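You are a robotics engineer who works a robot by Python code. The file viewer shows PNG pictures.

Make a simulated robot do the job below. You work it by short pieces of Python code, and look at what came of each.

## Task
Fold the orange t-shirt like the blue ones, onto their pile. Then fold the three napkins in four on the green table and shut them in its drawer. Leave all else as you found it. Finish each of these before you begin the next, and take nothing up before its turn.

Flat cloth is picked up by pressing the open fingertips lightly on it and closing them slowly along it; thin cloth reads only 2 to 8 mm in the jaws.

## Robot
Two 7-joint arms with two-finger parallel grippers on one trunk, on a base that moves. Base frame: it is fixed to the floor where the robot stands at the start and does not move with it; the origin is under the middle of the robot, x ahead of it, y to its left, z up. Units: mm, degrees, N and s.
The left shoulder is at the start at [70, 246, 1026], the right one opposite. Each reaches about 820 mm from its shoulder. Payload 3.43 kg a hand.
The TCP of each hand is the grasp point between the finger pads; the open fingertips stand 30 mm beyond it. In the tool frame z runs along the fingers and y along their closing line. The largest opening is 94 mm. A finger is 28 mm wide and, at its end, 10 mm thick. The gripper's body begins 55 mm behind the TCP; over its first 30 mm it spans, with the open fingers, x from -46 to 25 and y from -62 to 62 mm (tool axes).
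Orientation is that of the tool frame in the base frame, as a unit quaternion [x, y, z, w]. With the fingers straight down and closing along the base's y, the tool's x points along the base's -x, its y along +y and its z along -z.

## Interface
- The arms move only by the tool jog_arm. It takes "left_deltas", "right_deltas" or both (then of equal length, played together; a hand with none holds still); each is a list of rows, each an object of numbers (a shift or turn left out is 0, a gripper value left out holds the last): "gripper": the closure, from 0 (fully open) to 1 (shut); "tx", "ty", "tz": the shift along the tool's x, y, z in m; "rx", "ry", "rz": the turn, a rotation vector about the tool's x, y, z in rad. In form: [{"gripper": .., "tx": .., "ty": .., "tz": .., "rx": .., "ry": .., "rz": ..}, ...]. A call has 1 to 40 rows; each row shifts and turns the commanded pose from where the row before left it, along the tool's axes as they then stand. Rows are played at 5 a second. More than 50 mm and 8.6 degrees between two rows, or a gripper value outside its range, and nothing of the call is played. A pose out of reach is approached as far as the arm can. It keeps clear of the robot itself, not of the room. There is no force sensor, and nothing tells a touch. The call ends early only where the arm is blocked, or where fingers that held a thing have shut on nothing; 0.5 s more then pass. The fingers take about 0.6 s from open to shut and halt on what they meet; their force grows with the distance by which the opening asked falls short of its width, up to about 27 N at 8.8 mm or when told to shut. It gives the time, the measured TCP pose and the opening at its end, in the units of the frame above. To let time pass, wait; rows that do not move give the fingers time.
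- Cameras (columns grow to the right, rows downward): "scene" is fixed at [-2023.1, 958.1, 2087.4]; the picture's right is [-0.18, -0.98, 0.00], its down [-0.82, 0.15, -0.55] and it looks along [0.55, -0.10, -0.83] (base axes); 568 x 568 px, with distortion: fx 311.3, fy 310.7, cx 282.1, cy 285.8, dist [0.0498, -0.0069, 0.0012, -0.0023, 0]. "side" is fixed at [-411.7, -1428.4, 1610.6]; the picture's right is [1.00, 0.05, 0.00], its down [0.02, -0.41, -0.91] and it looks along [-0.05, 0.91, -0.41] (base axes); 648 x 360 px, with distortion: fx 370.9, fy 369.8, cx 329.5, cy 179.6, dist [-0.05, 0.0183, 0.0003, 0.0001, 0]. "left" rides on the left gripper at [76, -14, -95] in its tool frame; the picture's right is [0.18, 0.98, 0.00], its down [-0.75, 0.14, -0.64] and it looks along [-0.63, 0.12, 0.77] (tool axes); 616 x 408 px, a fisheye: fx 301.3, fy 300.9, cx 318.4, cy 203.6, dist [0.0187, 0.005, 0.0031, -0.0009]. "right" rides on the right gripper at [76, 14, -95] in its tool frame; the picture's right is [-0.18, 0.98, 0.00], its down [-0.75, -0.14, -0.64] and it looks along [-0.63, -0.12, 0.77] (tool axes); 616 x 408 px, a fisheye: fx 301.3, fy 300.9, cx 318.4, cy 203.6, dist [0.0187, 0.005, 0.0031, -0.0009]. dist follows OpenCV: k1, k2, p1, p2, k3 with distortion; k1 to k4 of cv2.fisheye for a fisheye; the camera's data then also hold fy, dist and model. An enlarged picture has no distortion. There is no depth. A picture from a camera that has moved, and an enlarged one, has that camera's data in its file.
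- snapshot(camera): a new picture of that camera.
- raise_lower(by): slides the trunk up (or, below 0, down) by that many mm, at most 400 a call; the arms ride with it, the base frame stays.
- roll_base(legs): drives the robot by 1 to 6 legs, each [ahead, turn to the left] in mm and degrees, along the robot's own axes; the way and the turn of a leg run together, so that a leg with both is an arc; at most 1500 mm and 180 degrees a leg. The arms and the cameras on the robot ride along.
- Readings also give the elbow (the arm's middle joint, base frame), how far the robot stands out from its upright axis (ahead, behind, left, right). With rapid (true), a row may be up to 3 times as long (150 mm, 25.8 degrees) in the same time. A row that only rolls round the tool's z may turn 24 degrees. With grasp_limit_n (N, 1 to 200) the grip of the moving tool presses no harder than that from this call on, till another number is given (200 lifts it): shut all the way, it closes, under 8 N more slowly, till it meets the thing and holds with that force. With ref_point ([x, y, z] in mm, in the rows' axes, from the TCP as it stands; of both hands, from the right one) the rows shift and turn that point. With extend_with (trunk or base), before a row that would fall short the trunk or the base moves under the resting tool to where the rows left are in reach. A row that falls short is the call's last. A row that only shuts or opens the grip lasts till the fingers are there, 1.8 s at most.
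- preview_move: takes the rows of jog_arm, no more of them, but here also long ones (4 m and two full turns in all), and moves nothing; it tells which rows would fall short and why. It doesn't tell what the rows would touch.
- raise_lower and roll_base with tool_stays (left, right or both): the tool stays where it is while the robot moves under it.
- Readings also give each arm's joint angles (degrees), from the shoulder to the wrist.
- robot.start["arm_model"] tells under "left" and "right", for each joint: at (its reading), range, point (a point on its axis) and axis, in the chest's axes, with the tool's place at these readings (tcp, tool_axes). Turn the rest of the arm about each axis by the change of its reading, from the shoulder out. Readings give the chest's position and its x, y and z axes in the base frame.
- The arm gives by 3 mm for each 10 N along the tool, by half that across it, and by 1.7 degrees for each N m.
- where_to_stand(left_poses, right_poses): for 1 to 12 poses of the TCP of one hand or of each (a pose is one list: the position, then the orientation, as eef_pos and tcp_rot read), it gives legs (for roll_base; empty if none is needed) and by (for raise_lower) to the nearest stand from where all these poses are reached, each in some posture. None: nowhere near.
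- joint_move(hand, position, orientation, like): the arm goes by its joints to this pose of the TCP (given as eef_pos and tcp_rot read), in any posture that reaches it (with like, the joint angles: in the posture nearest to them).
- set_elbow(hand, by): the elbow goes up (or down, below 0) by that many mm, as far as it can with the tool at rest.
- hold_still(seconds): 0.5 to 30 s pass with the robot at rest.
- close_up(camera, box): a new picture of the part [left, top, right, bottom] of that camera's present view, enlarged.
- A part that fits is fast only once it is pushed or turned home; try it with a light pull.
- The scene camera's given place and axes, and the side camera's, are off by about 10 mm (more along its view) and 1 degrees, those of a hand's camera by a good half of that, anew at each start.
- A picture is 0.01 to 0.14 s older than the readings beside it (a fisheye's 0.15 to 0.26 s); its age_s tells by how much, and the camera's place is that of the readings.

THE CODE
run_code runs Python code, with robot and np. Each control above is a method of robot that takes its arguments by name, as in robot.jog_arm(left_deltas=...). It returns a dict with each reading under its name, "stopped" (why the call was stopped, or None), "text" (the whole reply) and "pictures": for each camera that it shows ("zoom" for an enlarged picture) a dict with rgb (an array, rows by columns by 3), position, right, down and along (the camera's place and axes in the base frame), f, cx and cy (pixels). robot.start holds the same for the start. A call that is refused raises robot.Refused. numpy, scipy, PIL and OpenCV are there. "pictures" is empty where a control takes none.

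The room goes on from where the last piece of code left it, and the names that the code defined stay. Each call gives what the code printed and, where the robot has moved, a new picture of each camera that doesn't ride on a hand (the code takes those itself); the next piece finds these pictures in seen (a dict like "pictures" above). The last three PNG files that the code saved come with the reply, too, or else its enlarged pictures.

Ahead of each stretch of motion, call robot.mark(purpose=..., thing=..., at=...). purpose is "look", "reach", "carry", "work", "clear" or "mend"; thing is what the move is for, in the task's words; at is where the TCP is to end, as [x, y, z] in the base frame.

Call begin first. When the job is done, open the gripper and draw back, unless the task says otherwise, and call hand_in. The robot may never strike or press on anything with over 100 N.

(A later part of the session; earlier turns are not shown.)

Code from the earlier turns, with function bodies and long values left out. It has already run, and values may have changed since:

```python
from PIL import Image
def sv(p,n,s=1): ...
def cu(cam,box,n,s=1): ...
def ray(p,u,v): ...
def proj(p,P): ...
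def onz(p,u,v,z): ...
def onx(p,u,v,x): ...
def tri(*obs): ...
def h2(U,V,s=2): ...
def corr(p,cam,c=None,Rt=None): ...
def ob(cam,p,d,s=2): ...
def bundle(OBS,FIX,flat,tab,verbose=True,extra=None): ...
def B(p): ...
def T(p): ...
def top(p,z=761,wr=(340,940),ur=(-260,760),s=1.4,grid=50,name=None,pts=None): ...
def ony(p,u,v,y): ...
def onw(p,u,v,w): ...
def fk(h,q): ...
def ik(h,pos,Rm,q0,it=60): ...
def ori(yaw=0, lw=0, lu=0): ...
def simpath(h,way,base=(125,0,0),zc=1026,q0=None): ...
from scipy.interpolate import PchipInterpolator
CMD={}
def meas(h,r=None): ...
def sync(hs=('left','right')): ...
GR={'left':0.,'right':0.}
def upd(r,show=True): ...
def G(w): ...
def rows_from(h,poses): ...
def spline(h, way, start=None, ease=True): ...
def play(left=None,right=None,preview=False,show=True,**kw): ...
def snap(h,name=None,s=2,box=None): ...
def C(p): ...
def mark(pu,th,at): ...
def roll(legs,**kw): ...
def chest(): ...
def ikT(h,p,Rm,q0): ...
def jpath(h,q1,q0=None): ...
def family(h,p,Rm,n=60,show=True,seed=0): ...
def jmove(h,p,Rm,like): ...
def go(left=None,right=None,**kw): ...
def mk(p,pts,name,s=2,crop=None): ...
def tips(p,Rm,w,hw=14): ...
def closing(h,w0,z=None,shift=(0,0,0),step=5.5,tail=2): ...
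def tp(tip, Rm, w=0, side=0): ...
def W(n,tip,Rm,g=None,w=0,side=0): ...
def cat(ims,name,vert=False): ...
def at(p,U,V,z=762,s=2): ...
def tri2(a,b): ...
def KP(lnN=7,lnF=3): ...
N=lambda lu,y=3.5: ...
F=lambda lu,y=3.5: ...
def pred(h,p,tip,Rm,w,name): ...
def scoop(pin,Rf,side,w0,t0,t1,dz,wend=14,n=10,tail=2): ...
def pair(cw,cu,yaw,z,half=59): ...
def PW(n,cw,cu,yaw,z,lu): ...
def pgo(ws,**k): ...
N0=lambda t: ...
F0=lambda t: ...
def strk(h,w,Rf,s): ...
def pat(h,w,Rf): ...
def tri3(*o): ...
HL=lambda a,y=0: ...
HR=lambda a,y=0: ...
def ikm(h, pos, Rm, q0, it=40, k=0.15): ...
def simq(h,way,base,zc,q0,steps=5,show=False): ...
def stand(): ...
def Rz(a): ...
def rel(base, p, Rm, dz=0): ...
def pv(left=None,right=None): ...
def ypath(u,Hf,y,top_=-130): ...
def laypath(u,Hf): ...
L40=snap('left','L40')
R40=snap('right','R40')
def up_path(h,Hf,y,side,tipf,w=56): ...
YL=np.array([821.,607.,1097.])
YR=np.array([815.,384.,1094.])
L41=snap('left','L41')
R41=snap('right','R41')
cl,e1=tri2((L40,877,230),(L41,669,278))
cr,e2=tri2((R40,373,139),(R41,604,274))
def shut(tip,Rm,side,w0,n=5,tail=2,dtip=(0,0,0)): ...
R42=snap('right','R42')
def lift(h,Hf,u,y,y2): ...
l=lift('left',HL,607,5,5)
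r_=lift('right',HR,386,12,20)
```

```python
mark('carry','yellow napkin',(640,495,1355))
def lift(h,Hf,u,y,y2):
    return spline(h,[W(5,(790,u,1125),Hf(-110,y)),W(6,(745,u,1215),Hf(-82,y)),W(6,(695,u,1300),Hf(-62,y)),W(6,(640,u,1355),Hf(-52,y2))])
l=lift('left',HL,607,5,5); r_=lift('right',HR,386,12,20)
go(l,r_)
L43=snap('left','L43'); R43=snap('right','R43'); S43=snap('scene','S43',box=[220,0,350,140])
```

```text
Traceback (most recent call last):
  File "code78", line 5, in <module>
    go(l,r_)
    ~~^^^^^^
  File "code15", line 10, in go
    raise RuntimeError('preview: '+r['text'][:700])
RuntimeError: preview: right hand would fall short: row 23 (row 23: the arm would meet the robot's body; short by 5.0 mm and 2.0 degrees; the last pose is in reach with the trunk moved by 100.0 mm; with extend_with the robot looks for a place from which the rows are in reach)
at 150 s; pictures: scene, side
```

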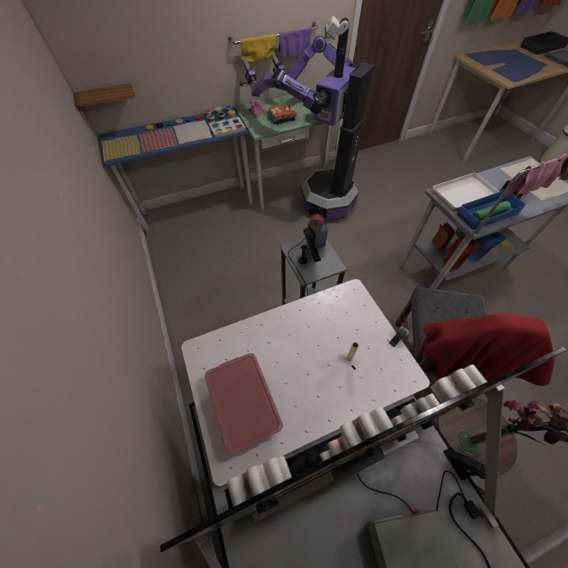

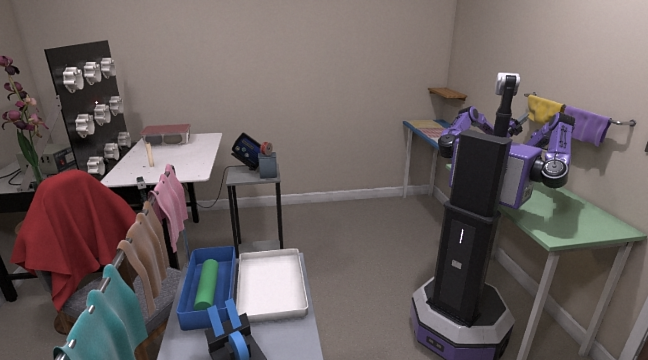

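```python
def lift(h,Hf,u,y,y2,end):
    return spline(h,[W(5,(790,u,1125),Hf(-110,y)),W(6,(742,u,1210),Hf(-82,y)),W(6,(688,u,1280),Hf(-64,(y+y2)/2)),W(6,(end[0],u,end[1]),Hf(-54,y2))])
for end,y2 in[((625,1320),30),((630,1325),25),((640,1330),25)]:
    l=lift('left',HL,607,5,8,end); r_=lift('right',HR,386,12,y2,end)
    t=pv(l,r_)['text']; print(end,y2,t[:150])
    if 'short' not in t: break
mark('carry','yellow napkin',(end[0],495,end[1]))
go(l,r_)
L43=snap('left','L43'); R43=snap('right','R43'); S43=snap('scene','S43',box=[220,0,350,140])
```

```text
(625, 1320) 30 every row is in reach
t 154.9 stopped None base [262.3  82.7] 34.3 chest z 1024.0
  left [ 601.5  603.8 1337.6] err [ 0.5  0.2 -0. ] 0.2 w 1.9 q [156, 37, 59, 63, -23, -84, -68] elb [ 193.  514. 1245.]
  right [ 604.4  374.2 1337.8] err [0.4 0.3 0.2] 0.3 w 1.9 q [153, 0, 89, 60, -43, -119, 14] elb [ 552.   18. 1282.]
at 158 s; pictures: scene, side, L43.png, R43.png, S43.png
```

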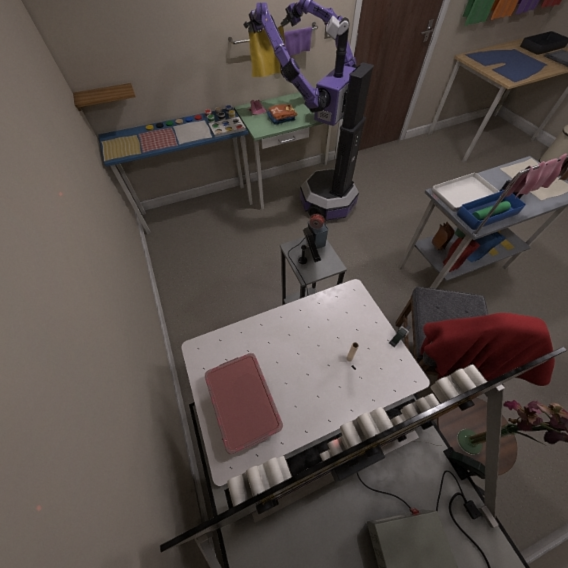

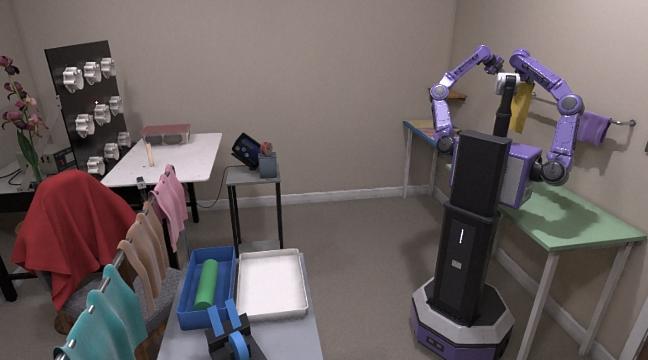

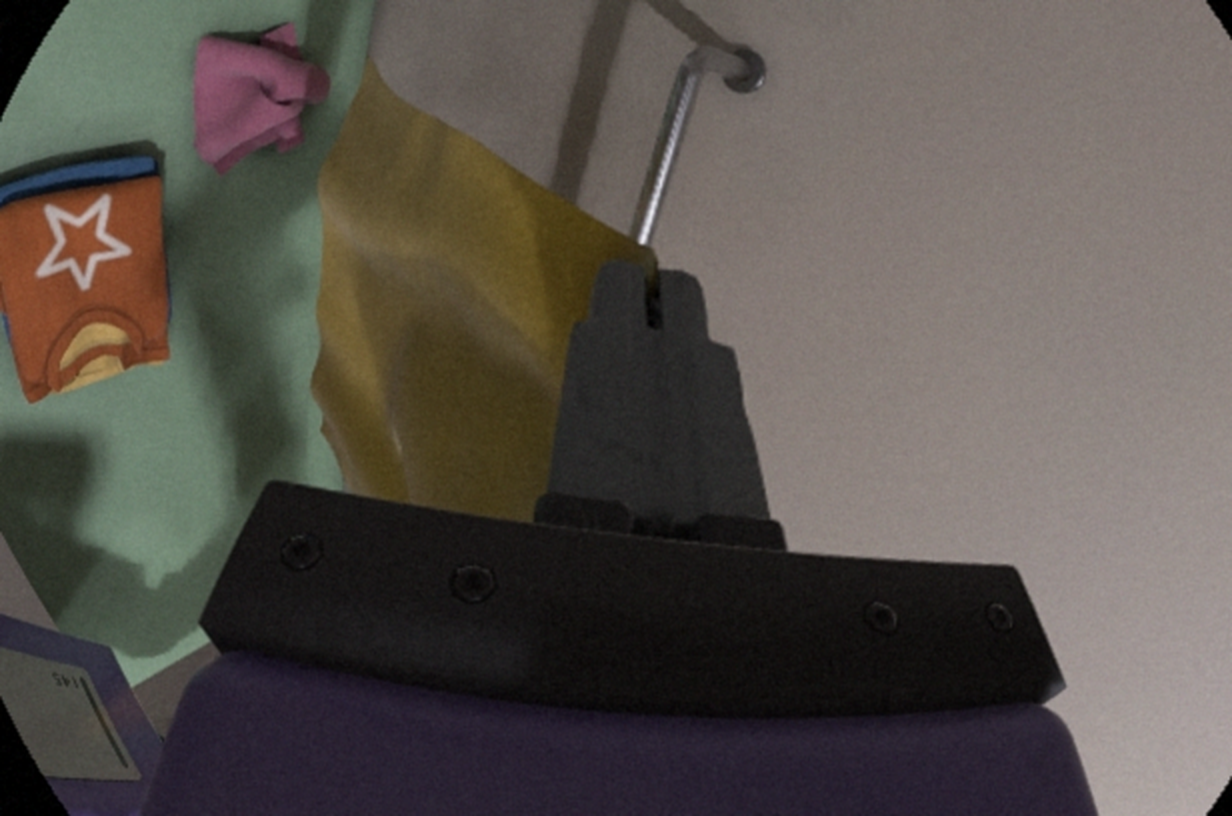

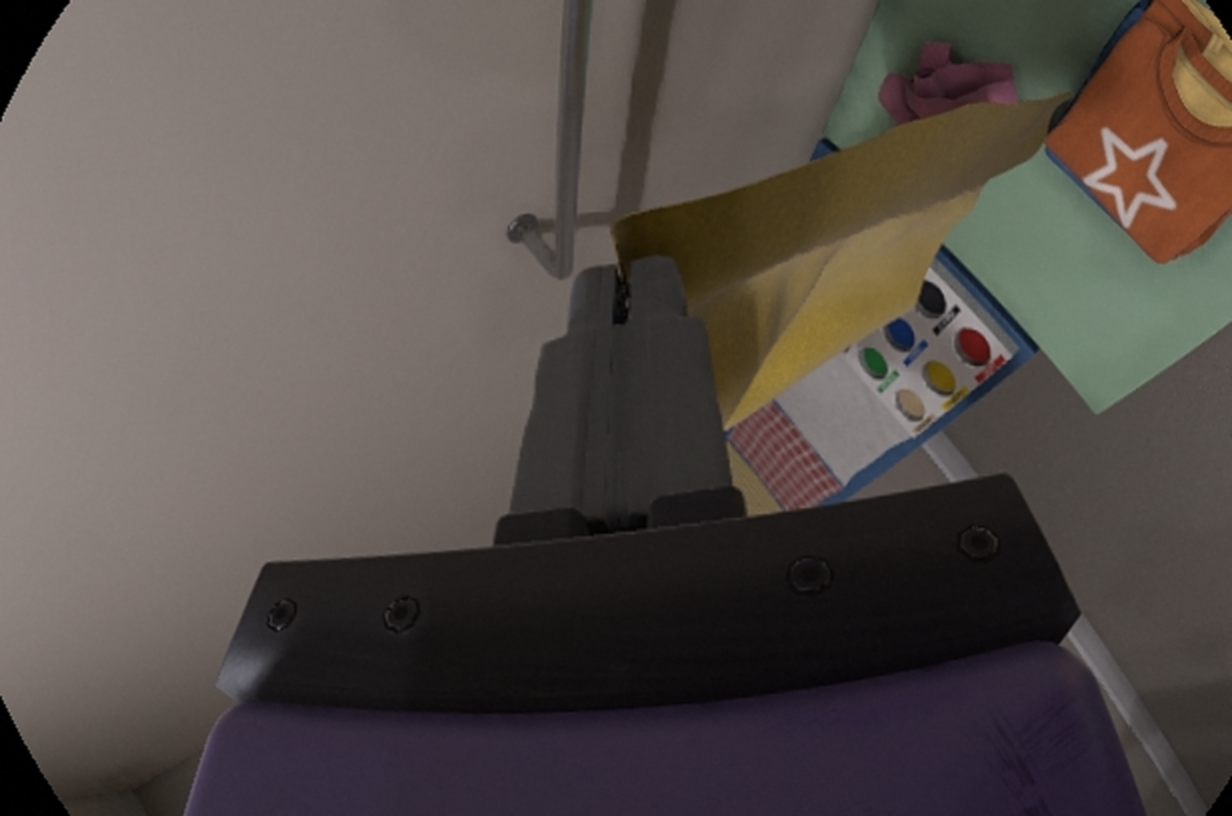

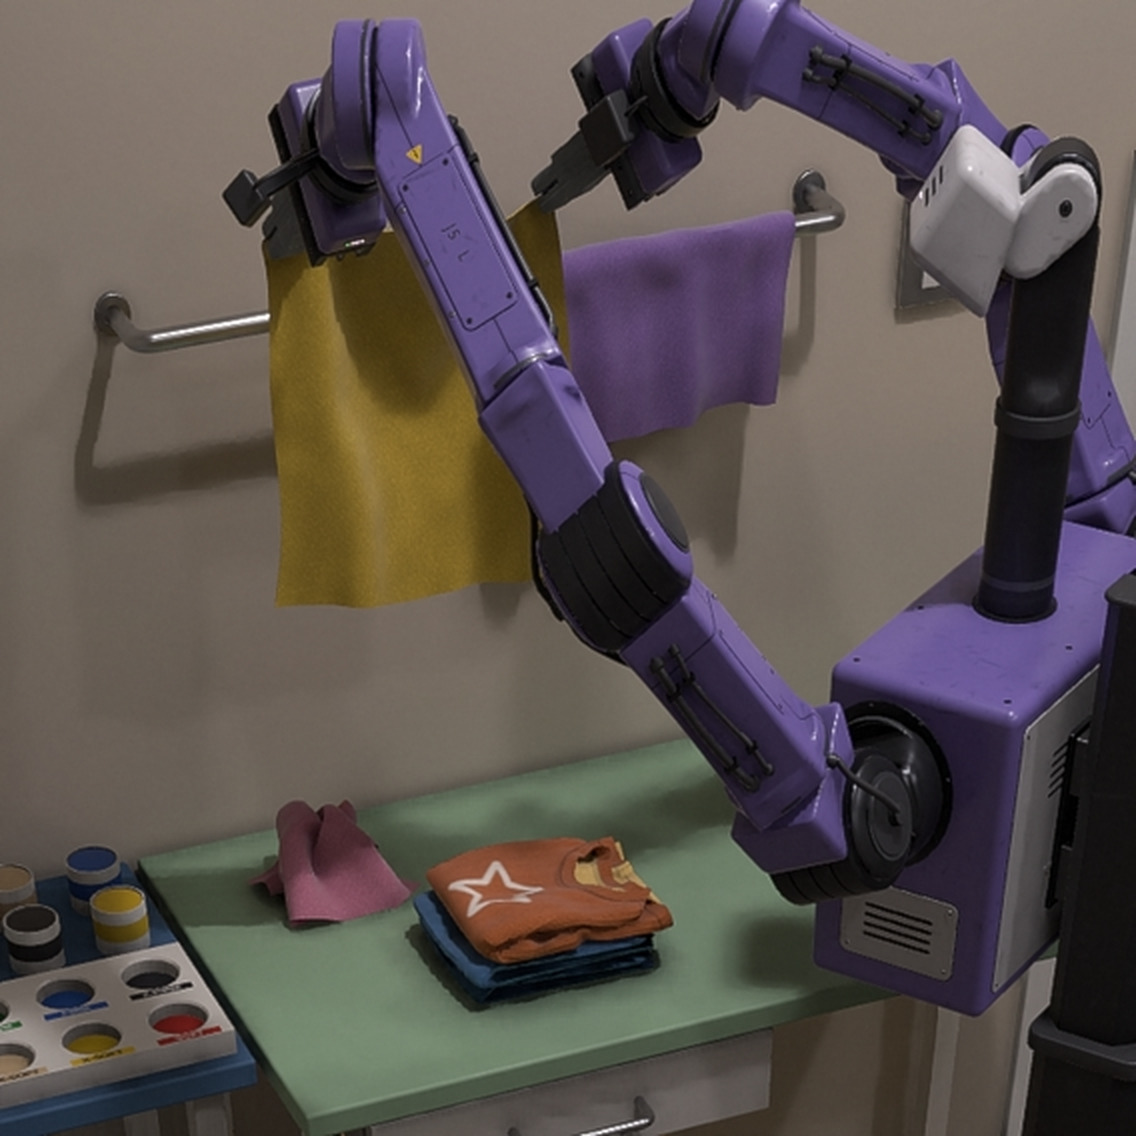

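```python
mark('carry','yellow napkin',(660,170,1330))
roll([[-132,-34.3]])
S44=snap('scene','S44',box=[240,0,370,140]); D44=snap('side','D44',box=[470,30,648,250])
```

```text
t 161.3 stopped None base [145.1  45.1] -0.8 chest z 1024.0
  left [ 718.6  280.4 1337. ] err [0. 0. 0.] 0.0 w 1.9 q [156, 37, 59, 63, -23, -84, -68] elb [ 331.  441. 1245.]
  right [ 589.3   90.5 1337.6] err [0. 0. 0.] 0.0 w 1.9 q [153, 0, 89, 60, -43, -119, 14] elb [ 342. -172. 1282.]
at 163 s; pictures: scene, side, S44.png, D44.png
```

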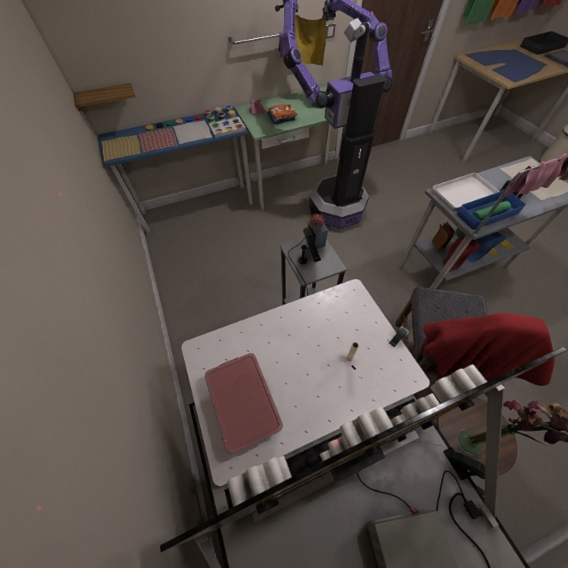

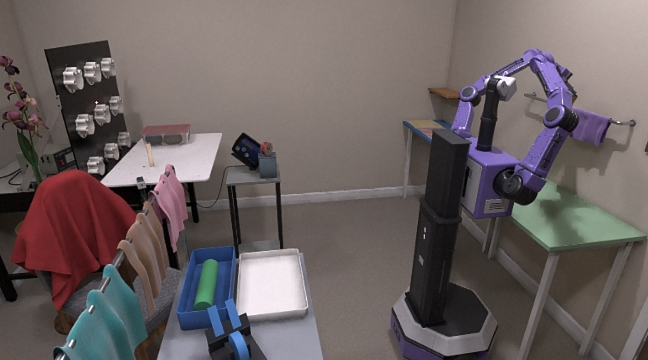

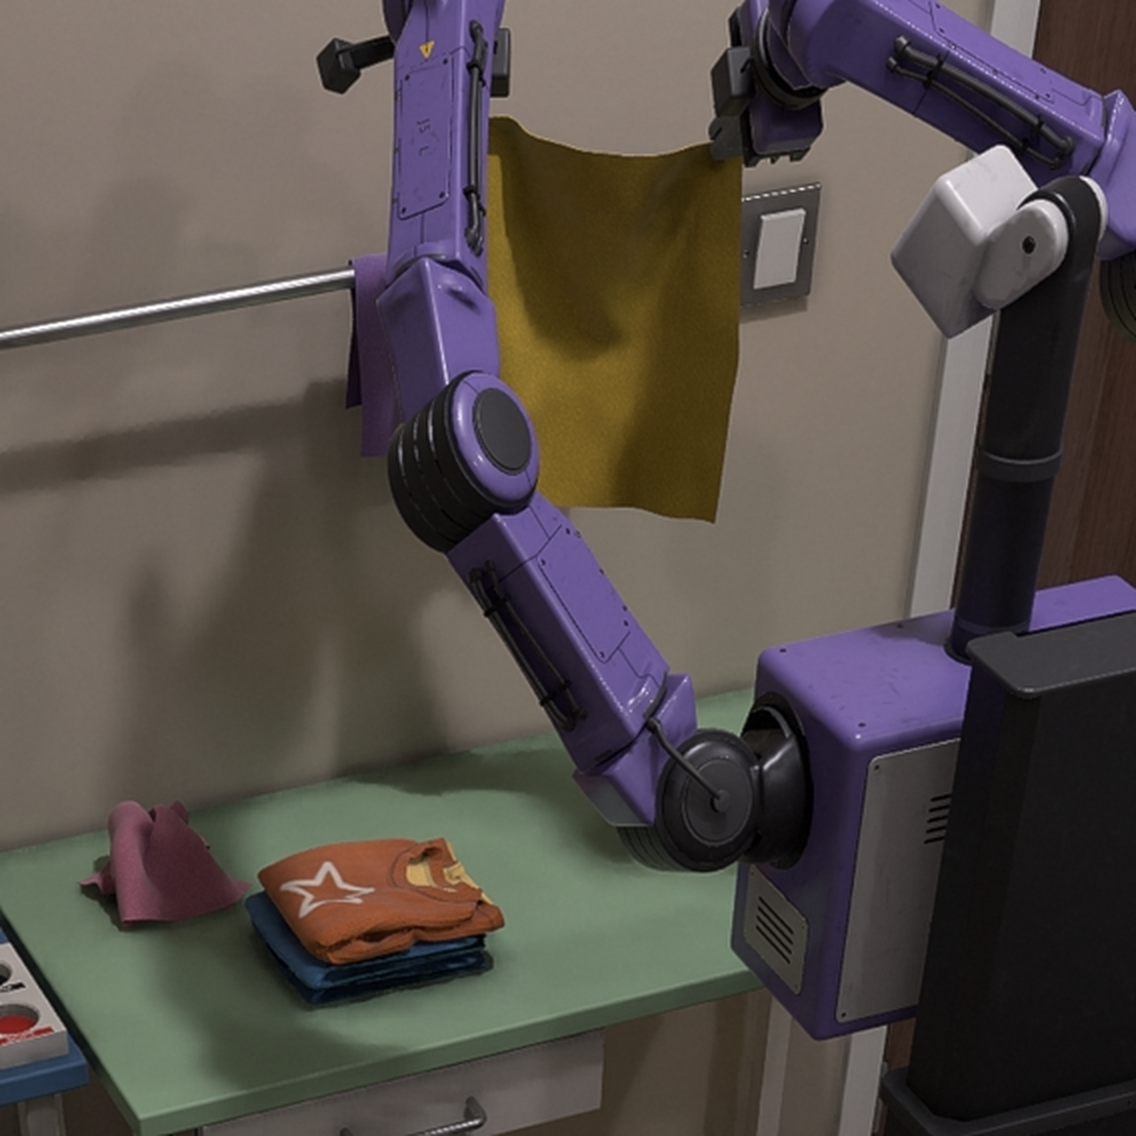

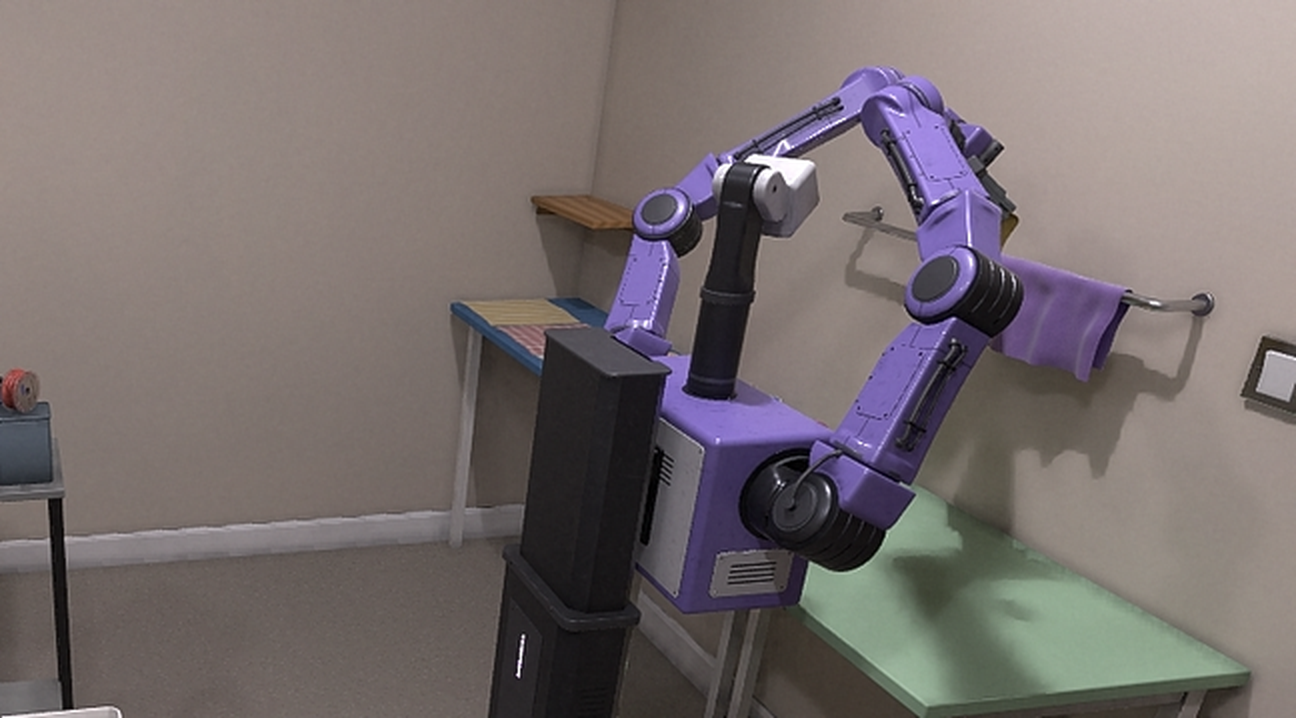

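```python
mark('carry','yellow napkin',(610,160,1070))
def pairpath(way,half0=None):
    # way: (n, centre w,u,z, yaw of the line, half spacing, pitch, yaw left, yaw right); tips interpolated as a rigid pair
    (pl,Rl),(pr,Rr)=CMD['left'],CMD['right']; tl=pl+Rl[:,2]*30; tr=pr+Rr[:,2]*30; d=tl-tr
    def py(Rm,h):
        x=Rm[:,0]*(1 if h=='left' else -1); y=np.degrees(np.arctan2(-x[0],x[1])); z=Rz(-y)@Rm[:,2]; return -np.degrees(np.arctan2(z[0],-z[2])),y
    (al,yl),(ar,yr)=py(Rl,'left'),py(Rr,'right')
    v=[[*(tl+tr)/2,np.degrees(np.arctan2(-d[0],d[1])),np.hypot(d[0],d[1])/2,(al+ar)/2,yl,yr]]+[list(x[1:]) for x in way]
    ts=np.cumsum([0]+[x[0] for x in way]).astype(float); v=np.array(v,float)
    from scipy.interpolate import CubicHermiteSpline
    dd=PchipInterpolator(ts,v,axis=0)(ts,1); dd[0]*=.4; dd[-1]*=.25
    l=[];r=[]
    for x in CubicHermiteSpline(ts,v,dd,axis=0)(np.arange(1,ts[-1]+1)):
        o=Rz(x[3])@[0,x[4],0]; A=HL(x[5],x[6]); Bq=HR(x[5],x[7])
        l.append((tp(x[:3]+o,A),A,GR['left'])); r.append((tp(x[:3]-o,Bq),Bq,GR['right']))
    return l,r
l,r_=pairpath([(16,625,160,1045,0,113,-28,0,0)])
play(l,r_,preview=True); go(l,r_)
L45=snap('left','L45'); R45=snap('right','R45'); D45=snap('side','D45',box=[520,110,648,250])
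```

```text
left_deltas 16 rows, max 24.0 3.1
right_deltas 16 rows, max 22.6 2.2
every row is in reach
t 167.1 stopped None base [145.   45.1] -0.8 chest z 1023.7
  left [ 610.3  273.1 1071.6] err [-0.6  0.1  0.1] 0.4 w 1.9 q [154, 59, 58, 118, -45, -98, -7] elb [ 308.  524. 1172.]
  right [ 610.4   47.  1071.4] err [-0.5 -0.  -0.1] 0.3 w 1.9 q [132, 19, 82, 99, -45, -103, 20] elb [ 422. -272. 1212.]
at 168 s; pictures: scene, side, L45.png, R45.png, D45.png
```

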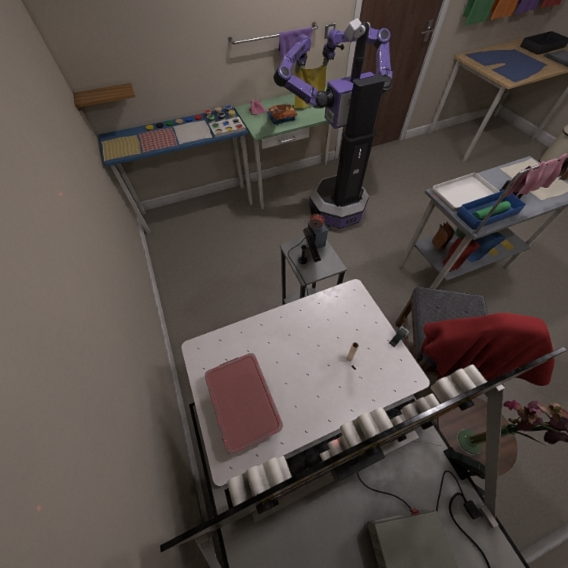

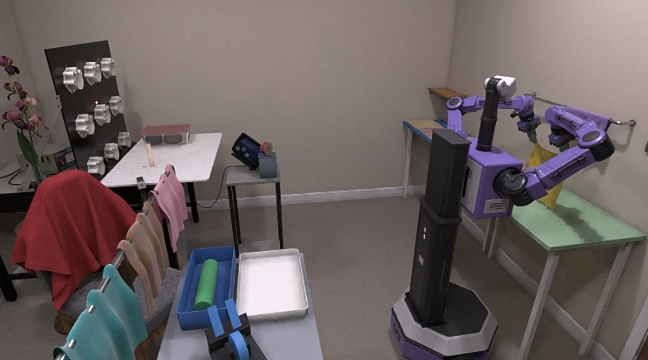

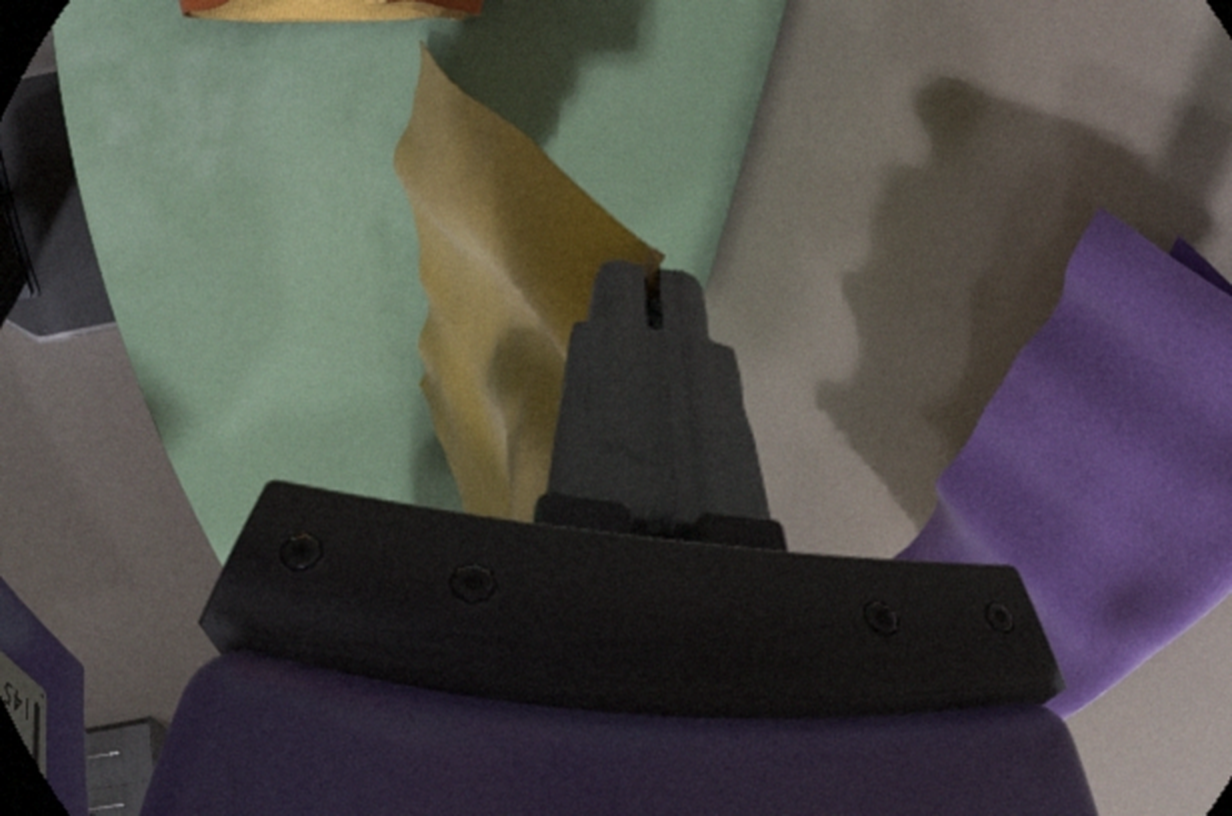

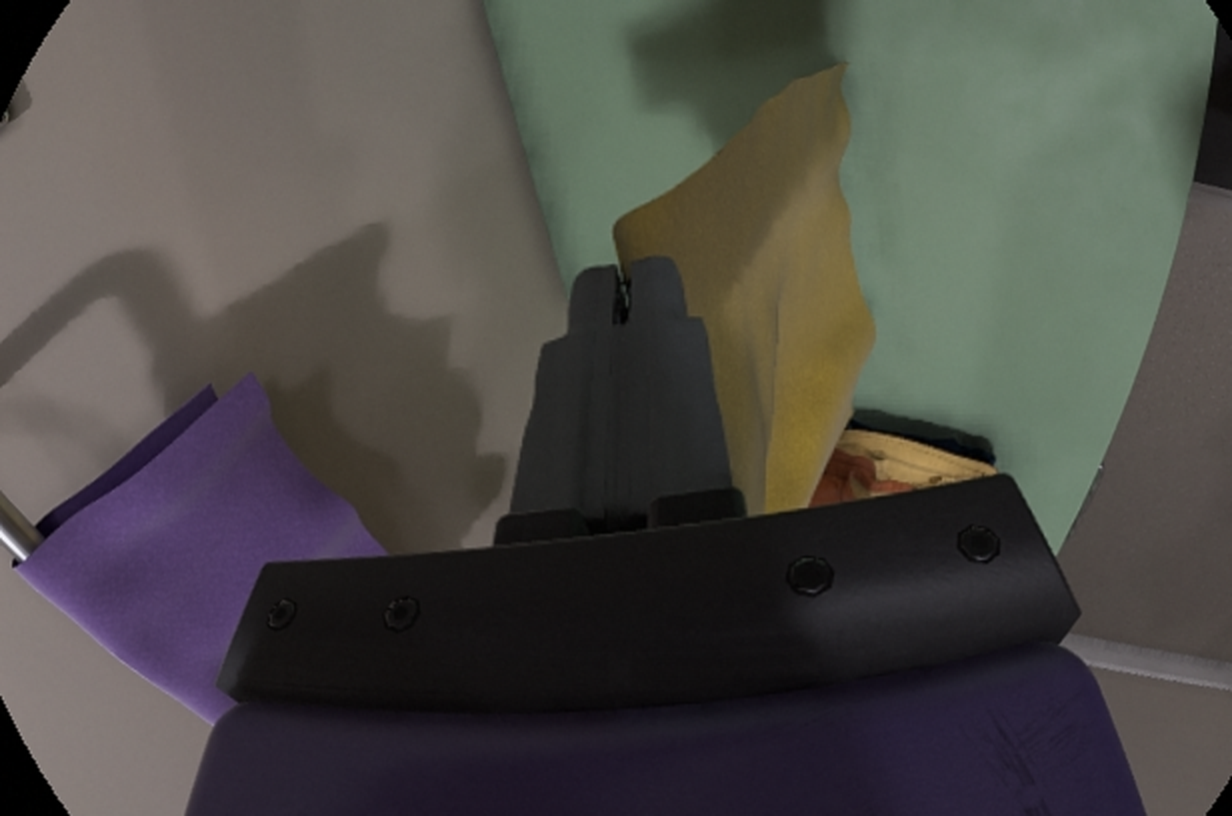

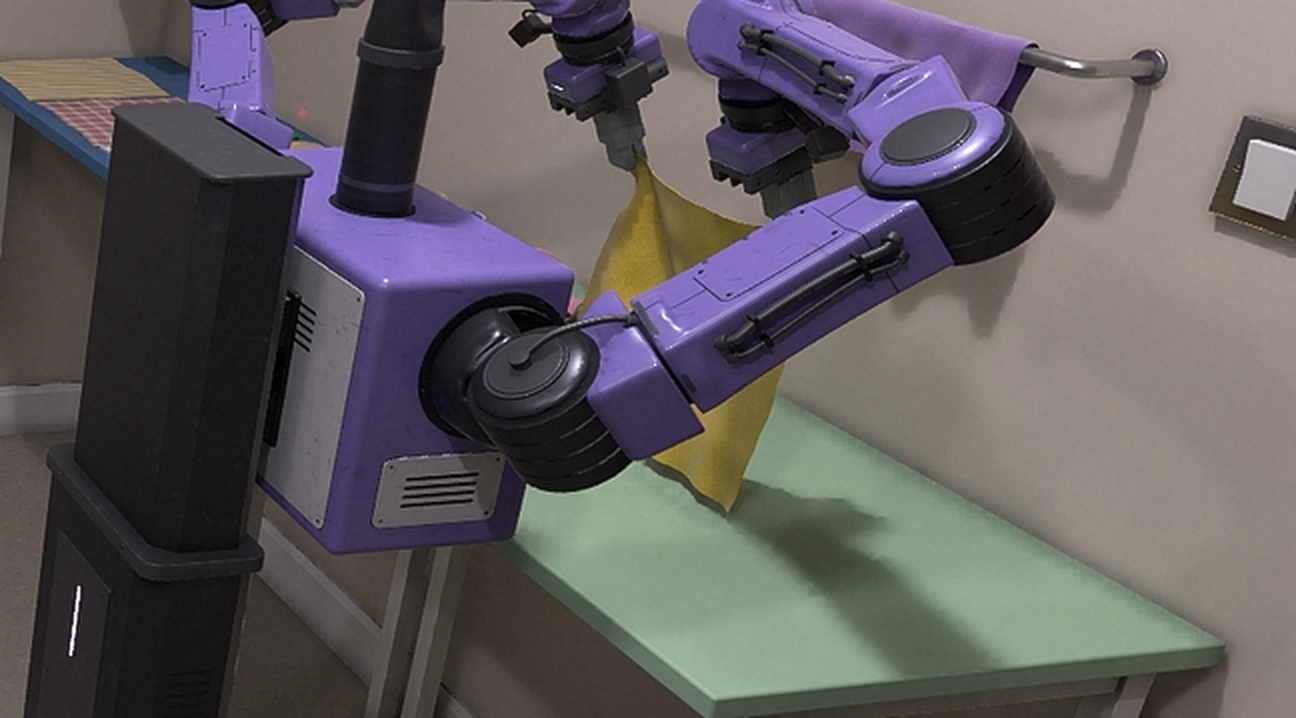

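```python
print(tri2((R45,846,63),(D45,728,513)), tri2((R45,846,63),(L45,421,384)))
print(tri2((L45,422,40),(R45,852,420)))
print('purple',tri2((L45,1102,209),(R41,514,91)),tri2((L45,1102,209),(R42,635,70)))
S45=snap('scene','S45',box=[280,55,340,115])
```

```text
(array([624.3,  37.4, 769.2]), [0.5, 0.5]) (array([623.8,  37.3, 767. ]), [1.3, 1.3])
(array([616.3, 302.9, 793.9]), [0.7, 0.7])
purple (array([ 823.7,  323.2, 1064.5]), [0.4, 0.4]) (array([ 823.6,  323.3, 1064.5]), [0.3, 0.3])
at 168 s; pictures: S45.png
```

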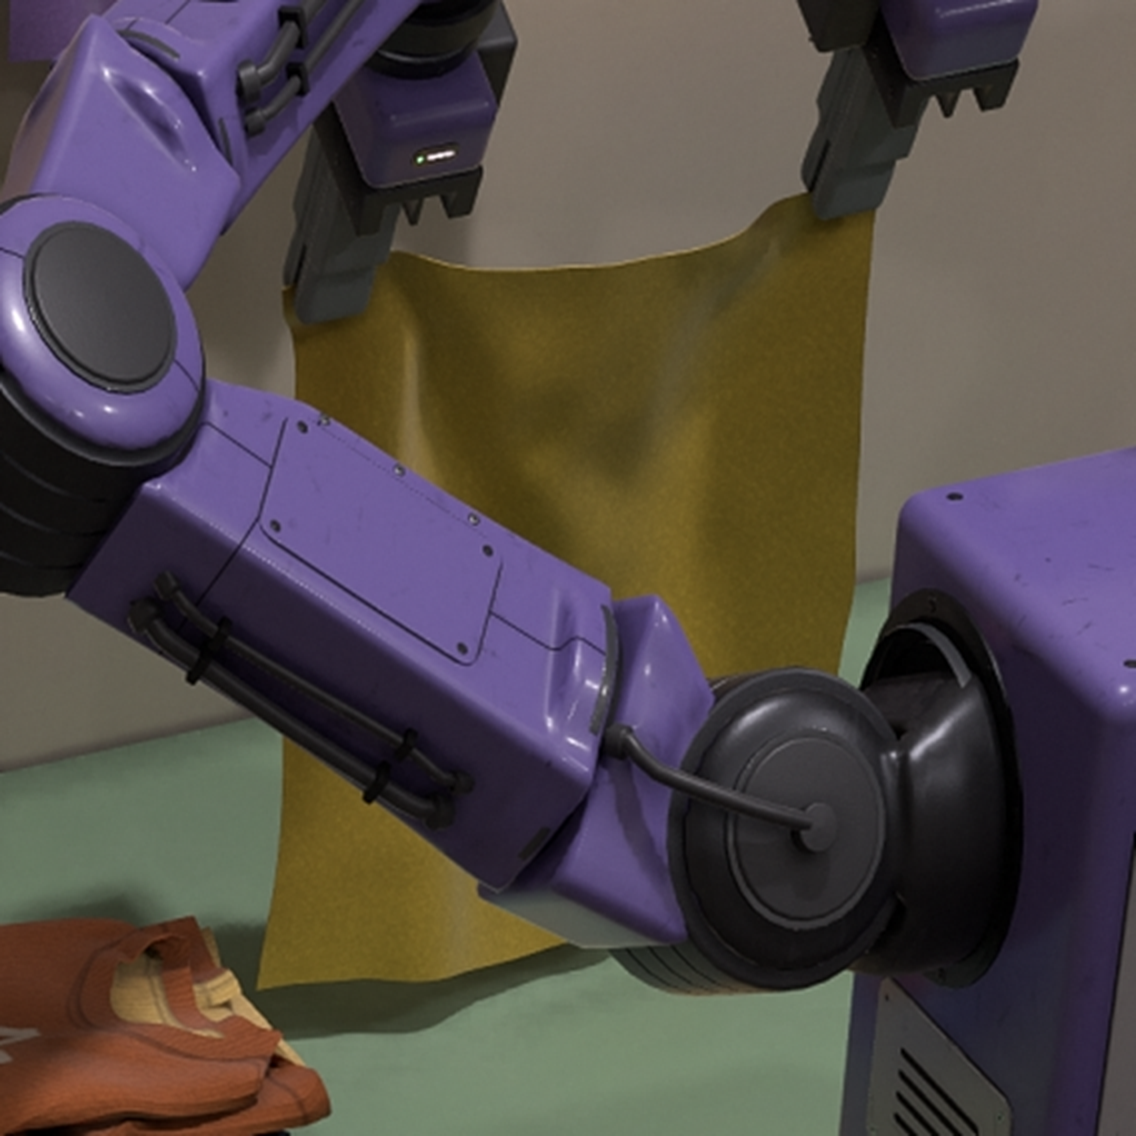

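```python
print(tri2((L45,422,40),(S45,257,989)))
mark('work','yellow napkin',(730,160,900))
l,r_=pairpath([(3,657,160,1032,0,113.5,-26,0,0),(3,700,160,1007,0,114,-22,0,0),(4,762,160,947,0,114,-16,0,0),(5,820,160,886,0,114,-12,0,0),(3,795,160,880,0,114,-14,0,0),(4,740,160,868,0,114,-17,0,0)])
play(l,r_,preview=True); go(l,r_)
L46=snap('left','L46'); R46=snap('right','R46'); D46=snap('side','D46',box=[540,160,648,250])
```

```text
(array([615.9, 301.4, 789.7]), [1.2, 1.2])
left_deltas 22 rows, max 23.2 1.6
right_deltas 22 rows, max 23.2 1.6
every row is in reach
t 172.5 stopped None base [145.   45.1] -0.8 chest z 1023.5
  left [730.4 273.7 897.1] err [-0.8 -0.3  0.4] 0.3 w 1.9 q [125, 45, 54, 96, -57, -77, -22] elb [ 411.  474. 1137.]
  right [730.1  45.7 896.8] err [-1.2 -0.3  0.1] 0.3 w 1.9 q [108, 11, 74, 76, -58, -90, 0] elb [ 488. -232. 1108.]
at 173 s; pictures: scene, side, L46.png, R46.png, D46.png
```

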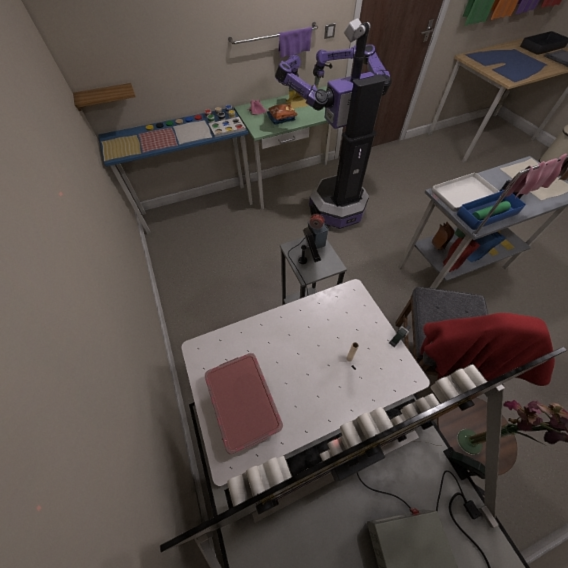

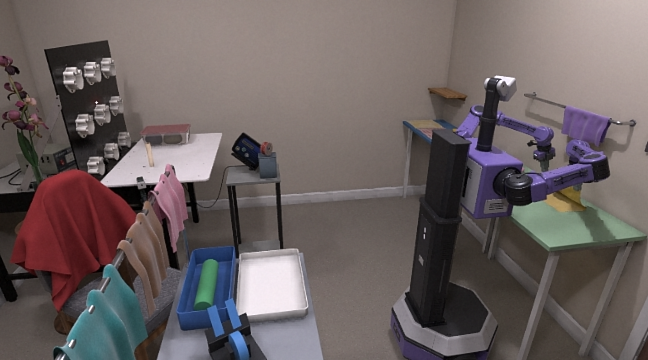

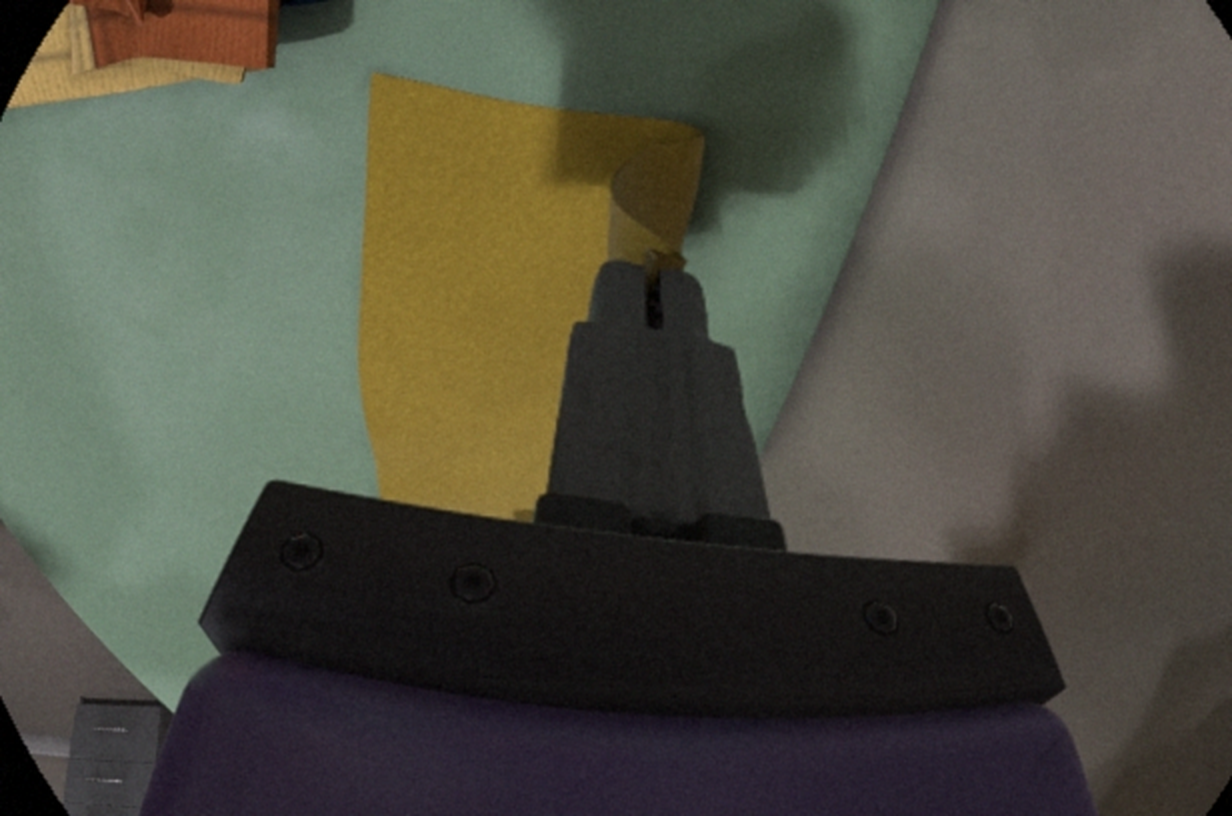

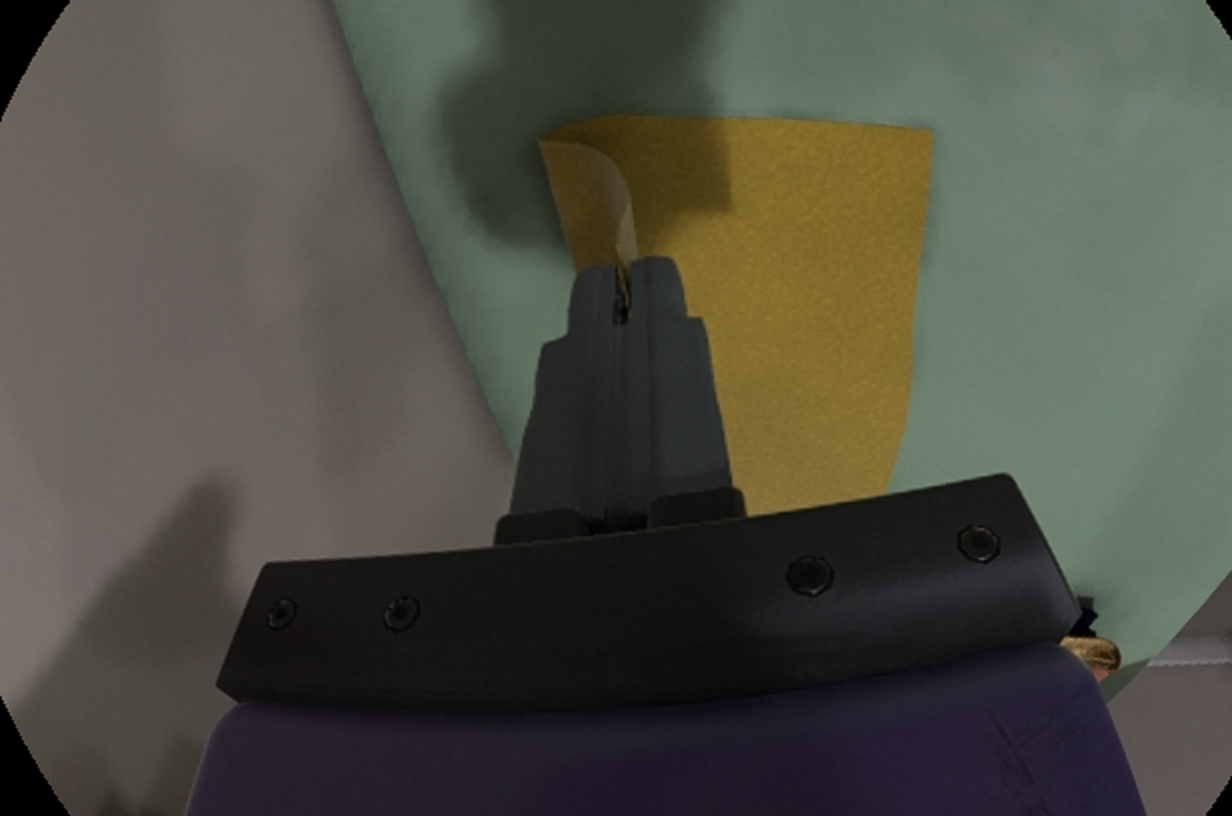

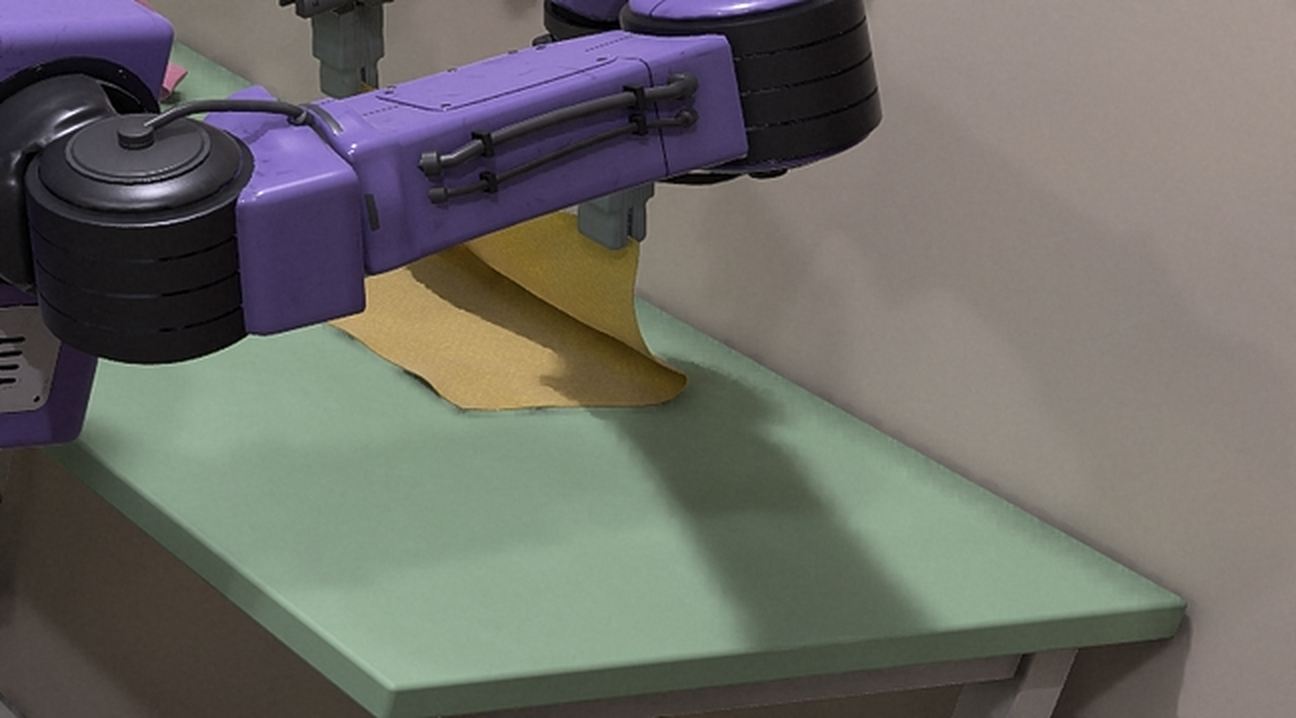

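```python
print(at(L46,373,72,761),at(R46,934,130,761),at(D46,466,409,761))
print(at(L46,360,370,761),at(R46,910,400,761),at(L46,560,108,761),at(R46,740,118,761),at(L46,703,130,772),at(R46,540,141,772))
a=snap('left','a',box=[270,85,390,185]); b=snap('right','b',box=[255,85,375,185])
cat([Image.open('a.png').resize((700,700)),Image.open('b.png').resize((700,700))],'ab')
cat([top(C(L46),761,(600,860),(-20,340),2.2,20),top(C(R46),761,(600,860),(-20,340),2.2,20)],'tp')
import os; os.remove('a.png'); os.remove('b.png')
```

```text
[667.9 308.4 761. ] [656.3  33.4 761. ] [660.1  33.9 761. ]
[658.3 179.1 761. ] [657.6 161.4 761. ] [736.  297.8 761. ] [727.5  27.7 761. ] [789.3 298.2 772. ] [804.9  25.6 772. ]
at 173 s; pictures: ab.png, tp.png
```

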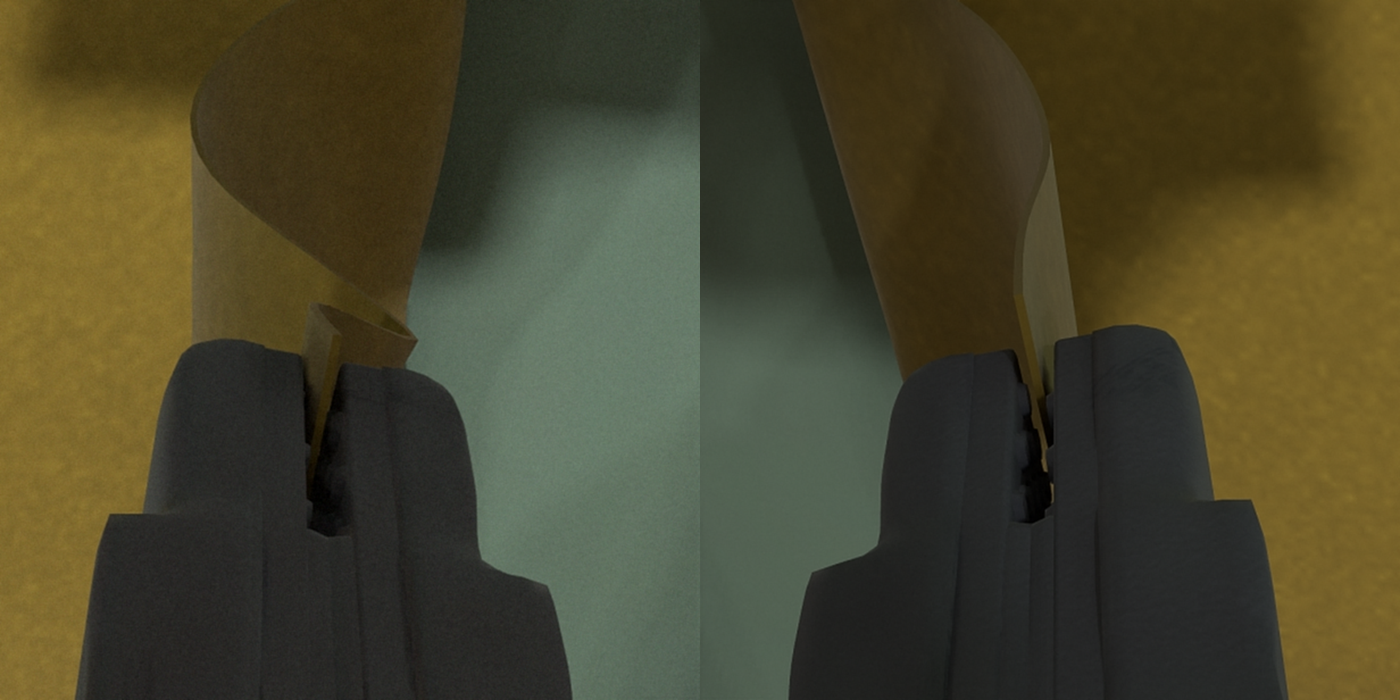

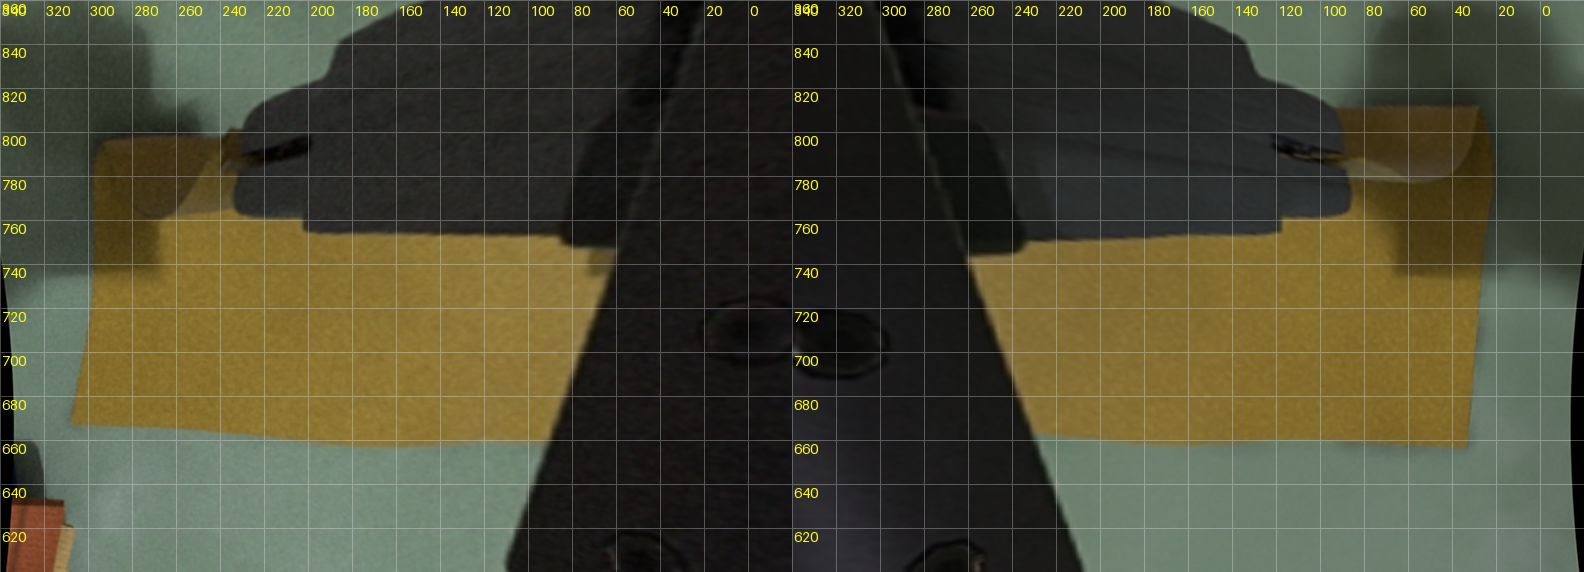

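```python
def sbox(p,half=12,cam='scene'):
    ref=C(snap(cam)); u,v=proj(ref,B(np.array([p],float)))[0]; return [int(u-half),int(v-half),int(u+half),int(v+half)]
S46=snap('scene','S46',box=sbox((740,240,830),16)); D46b=snap('side','D46b',box=sbox((745,280,860),12,'side'))
a=snap('left','a',box=[285,55,365,145])
```

```text
at 173 s; pictures: S46.png, D46b.png, a.png
```

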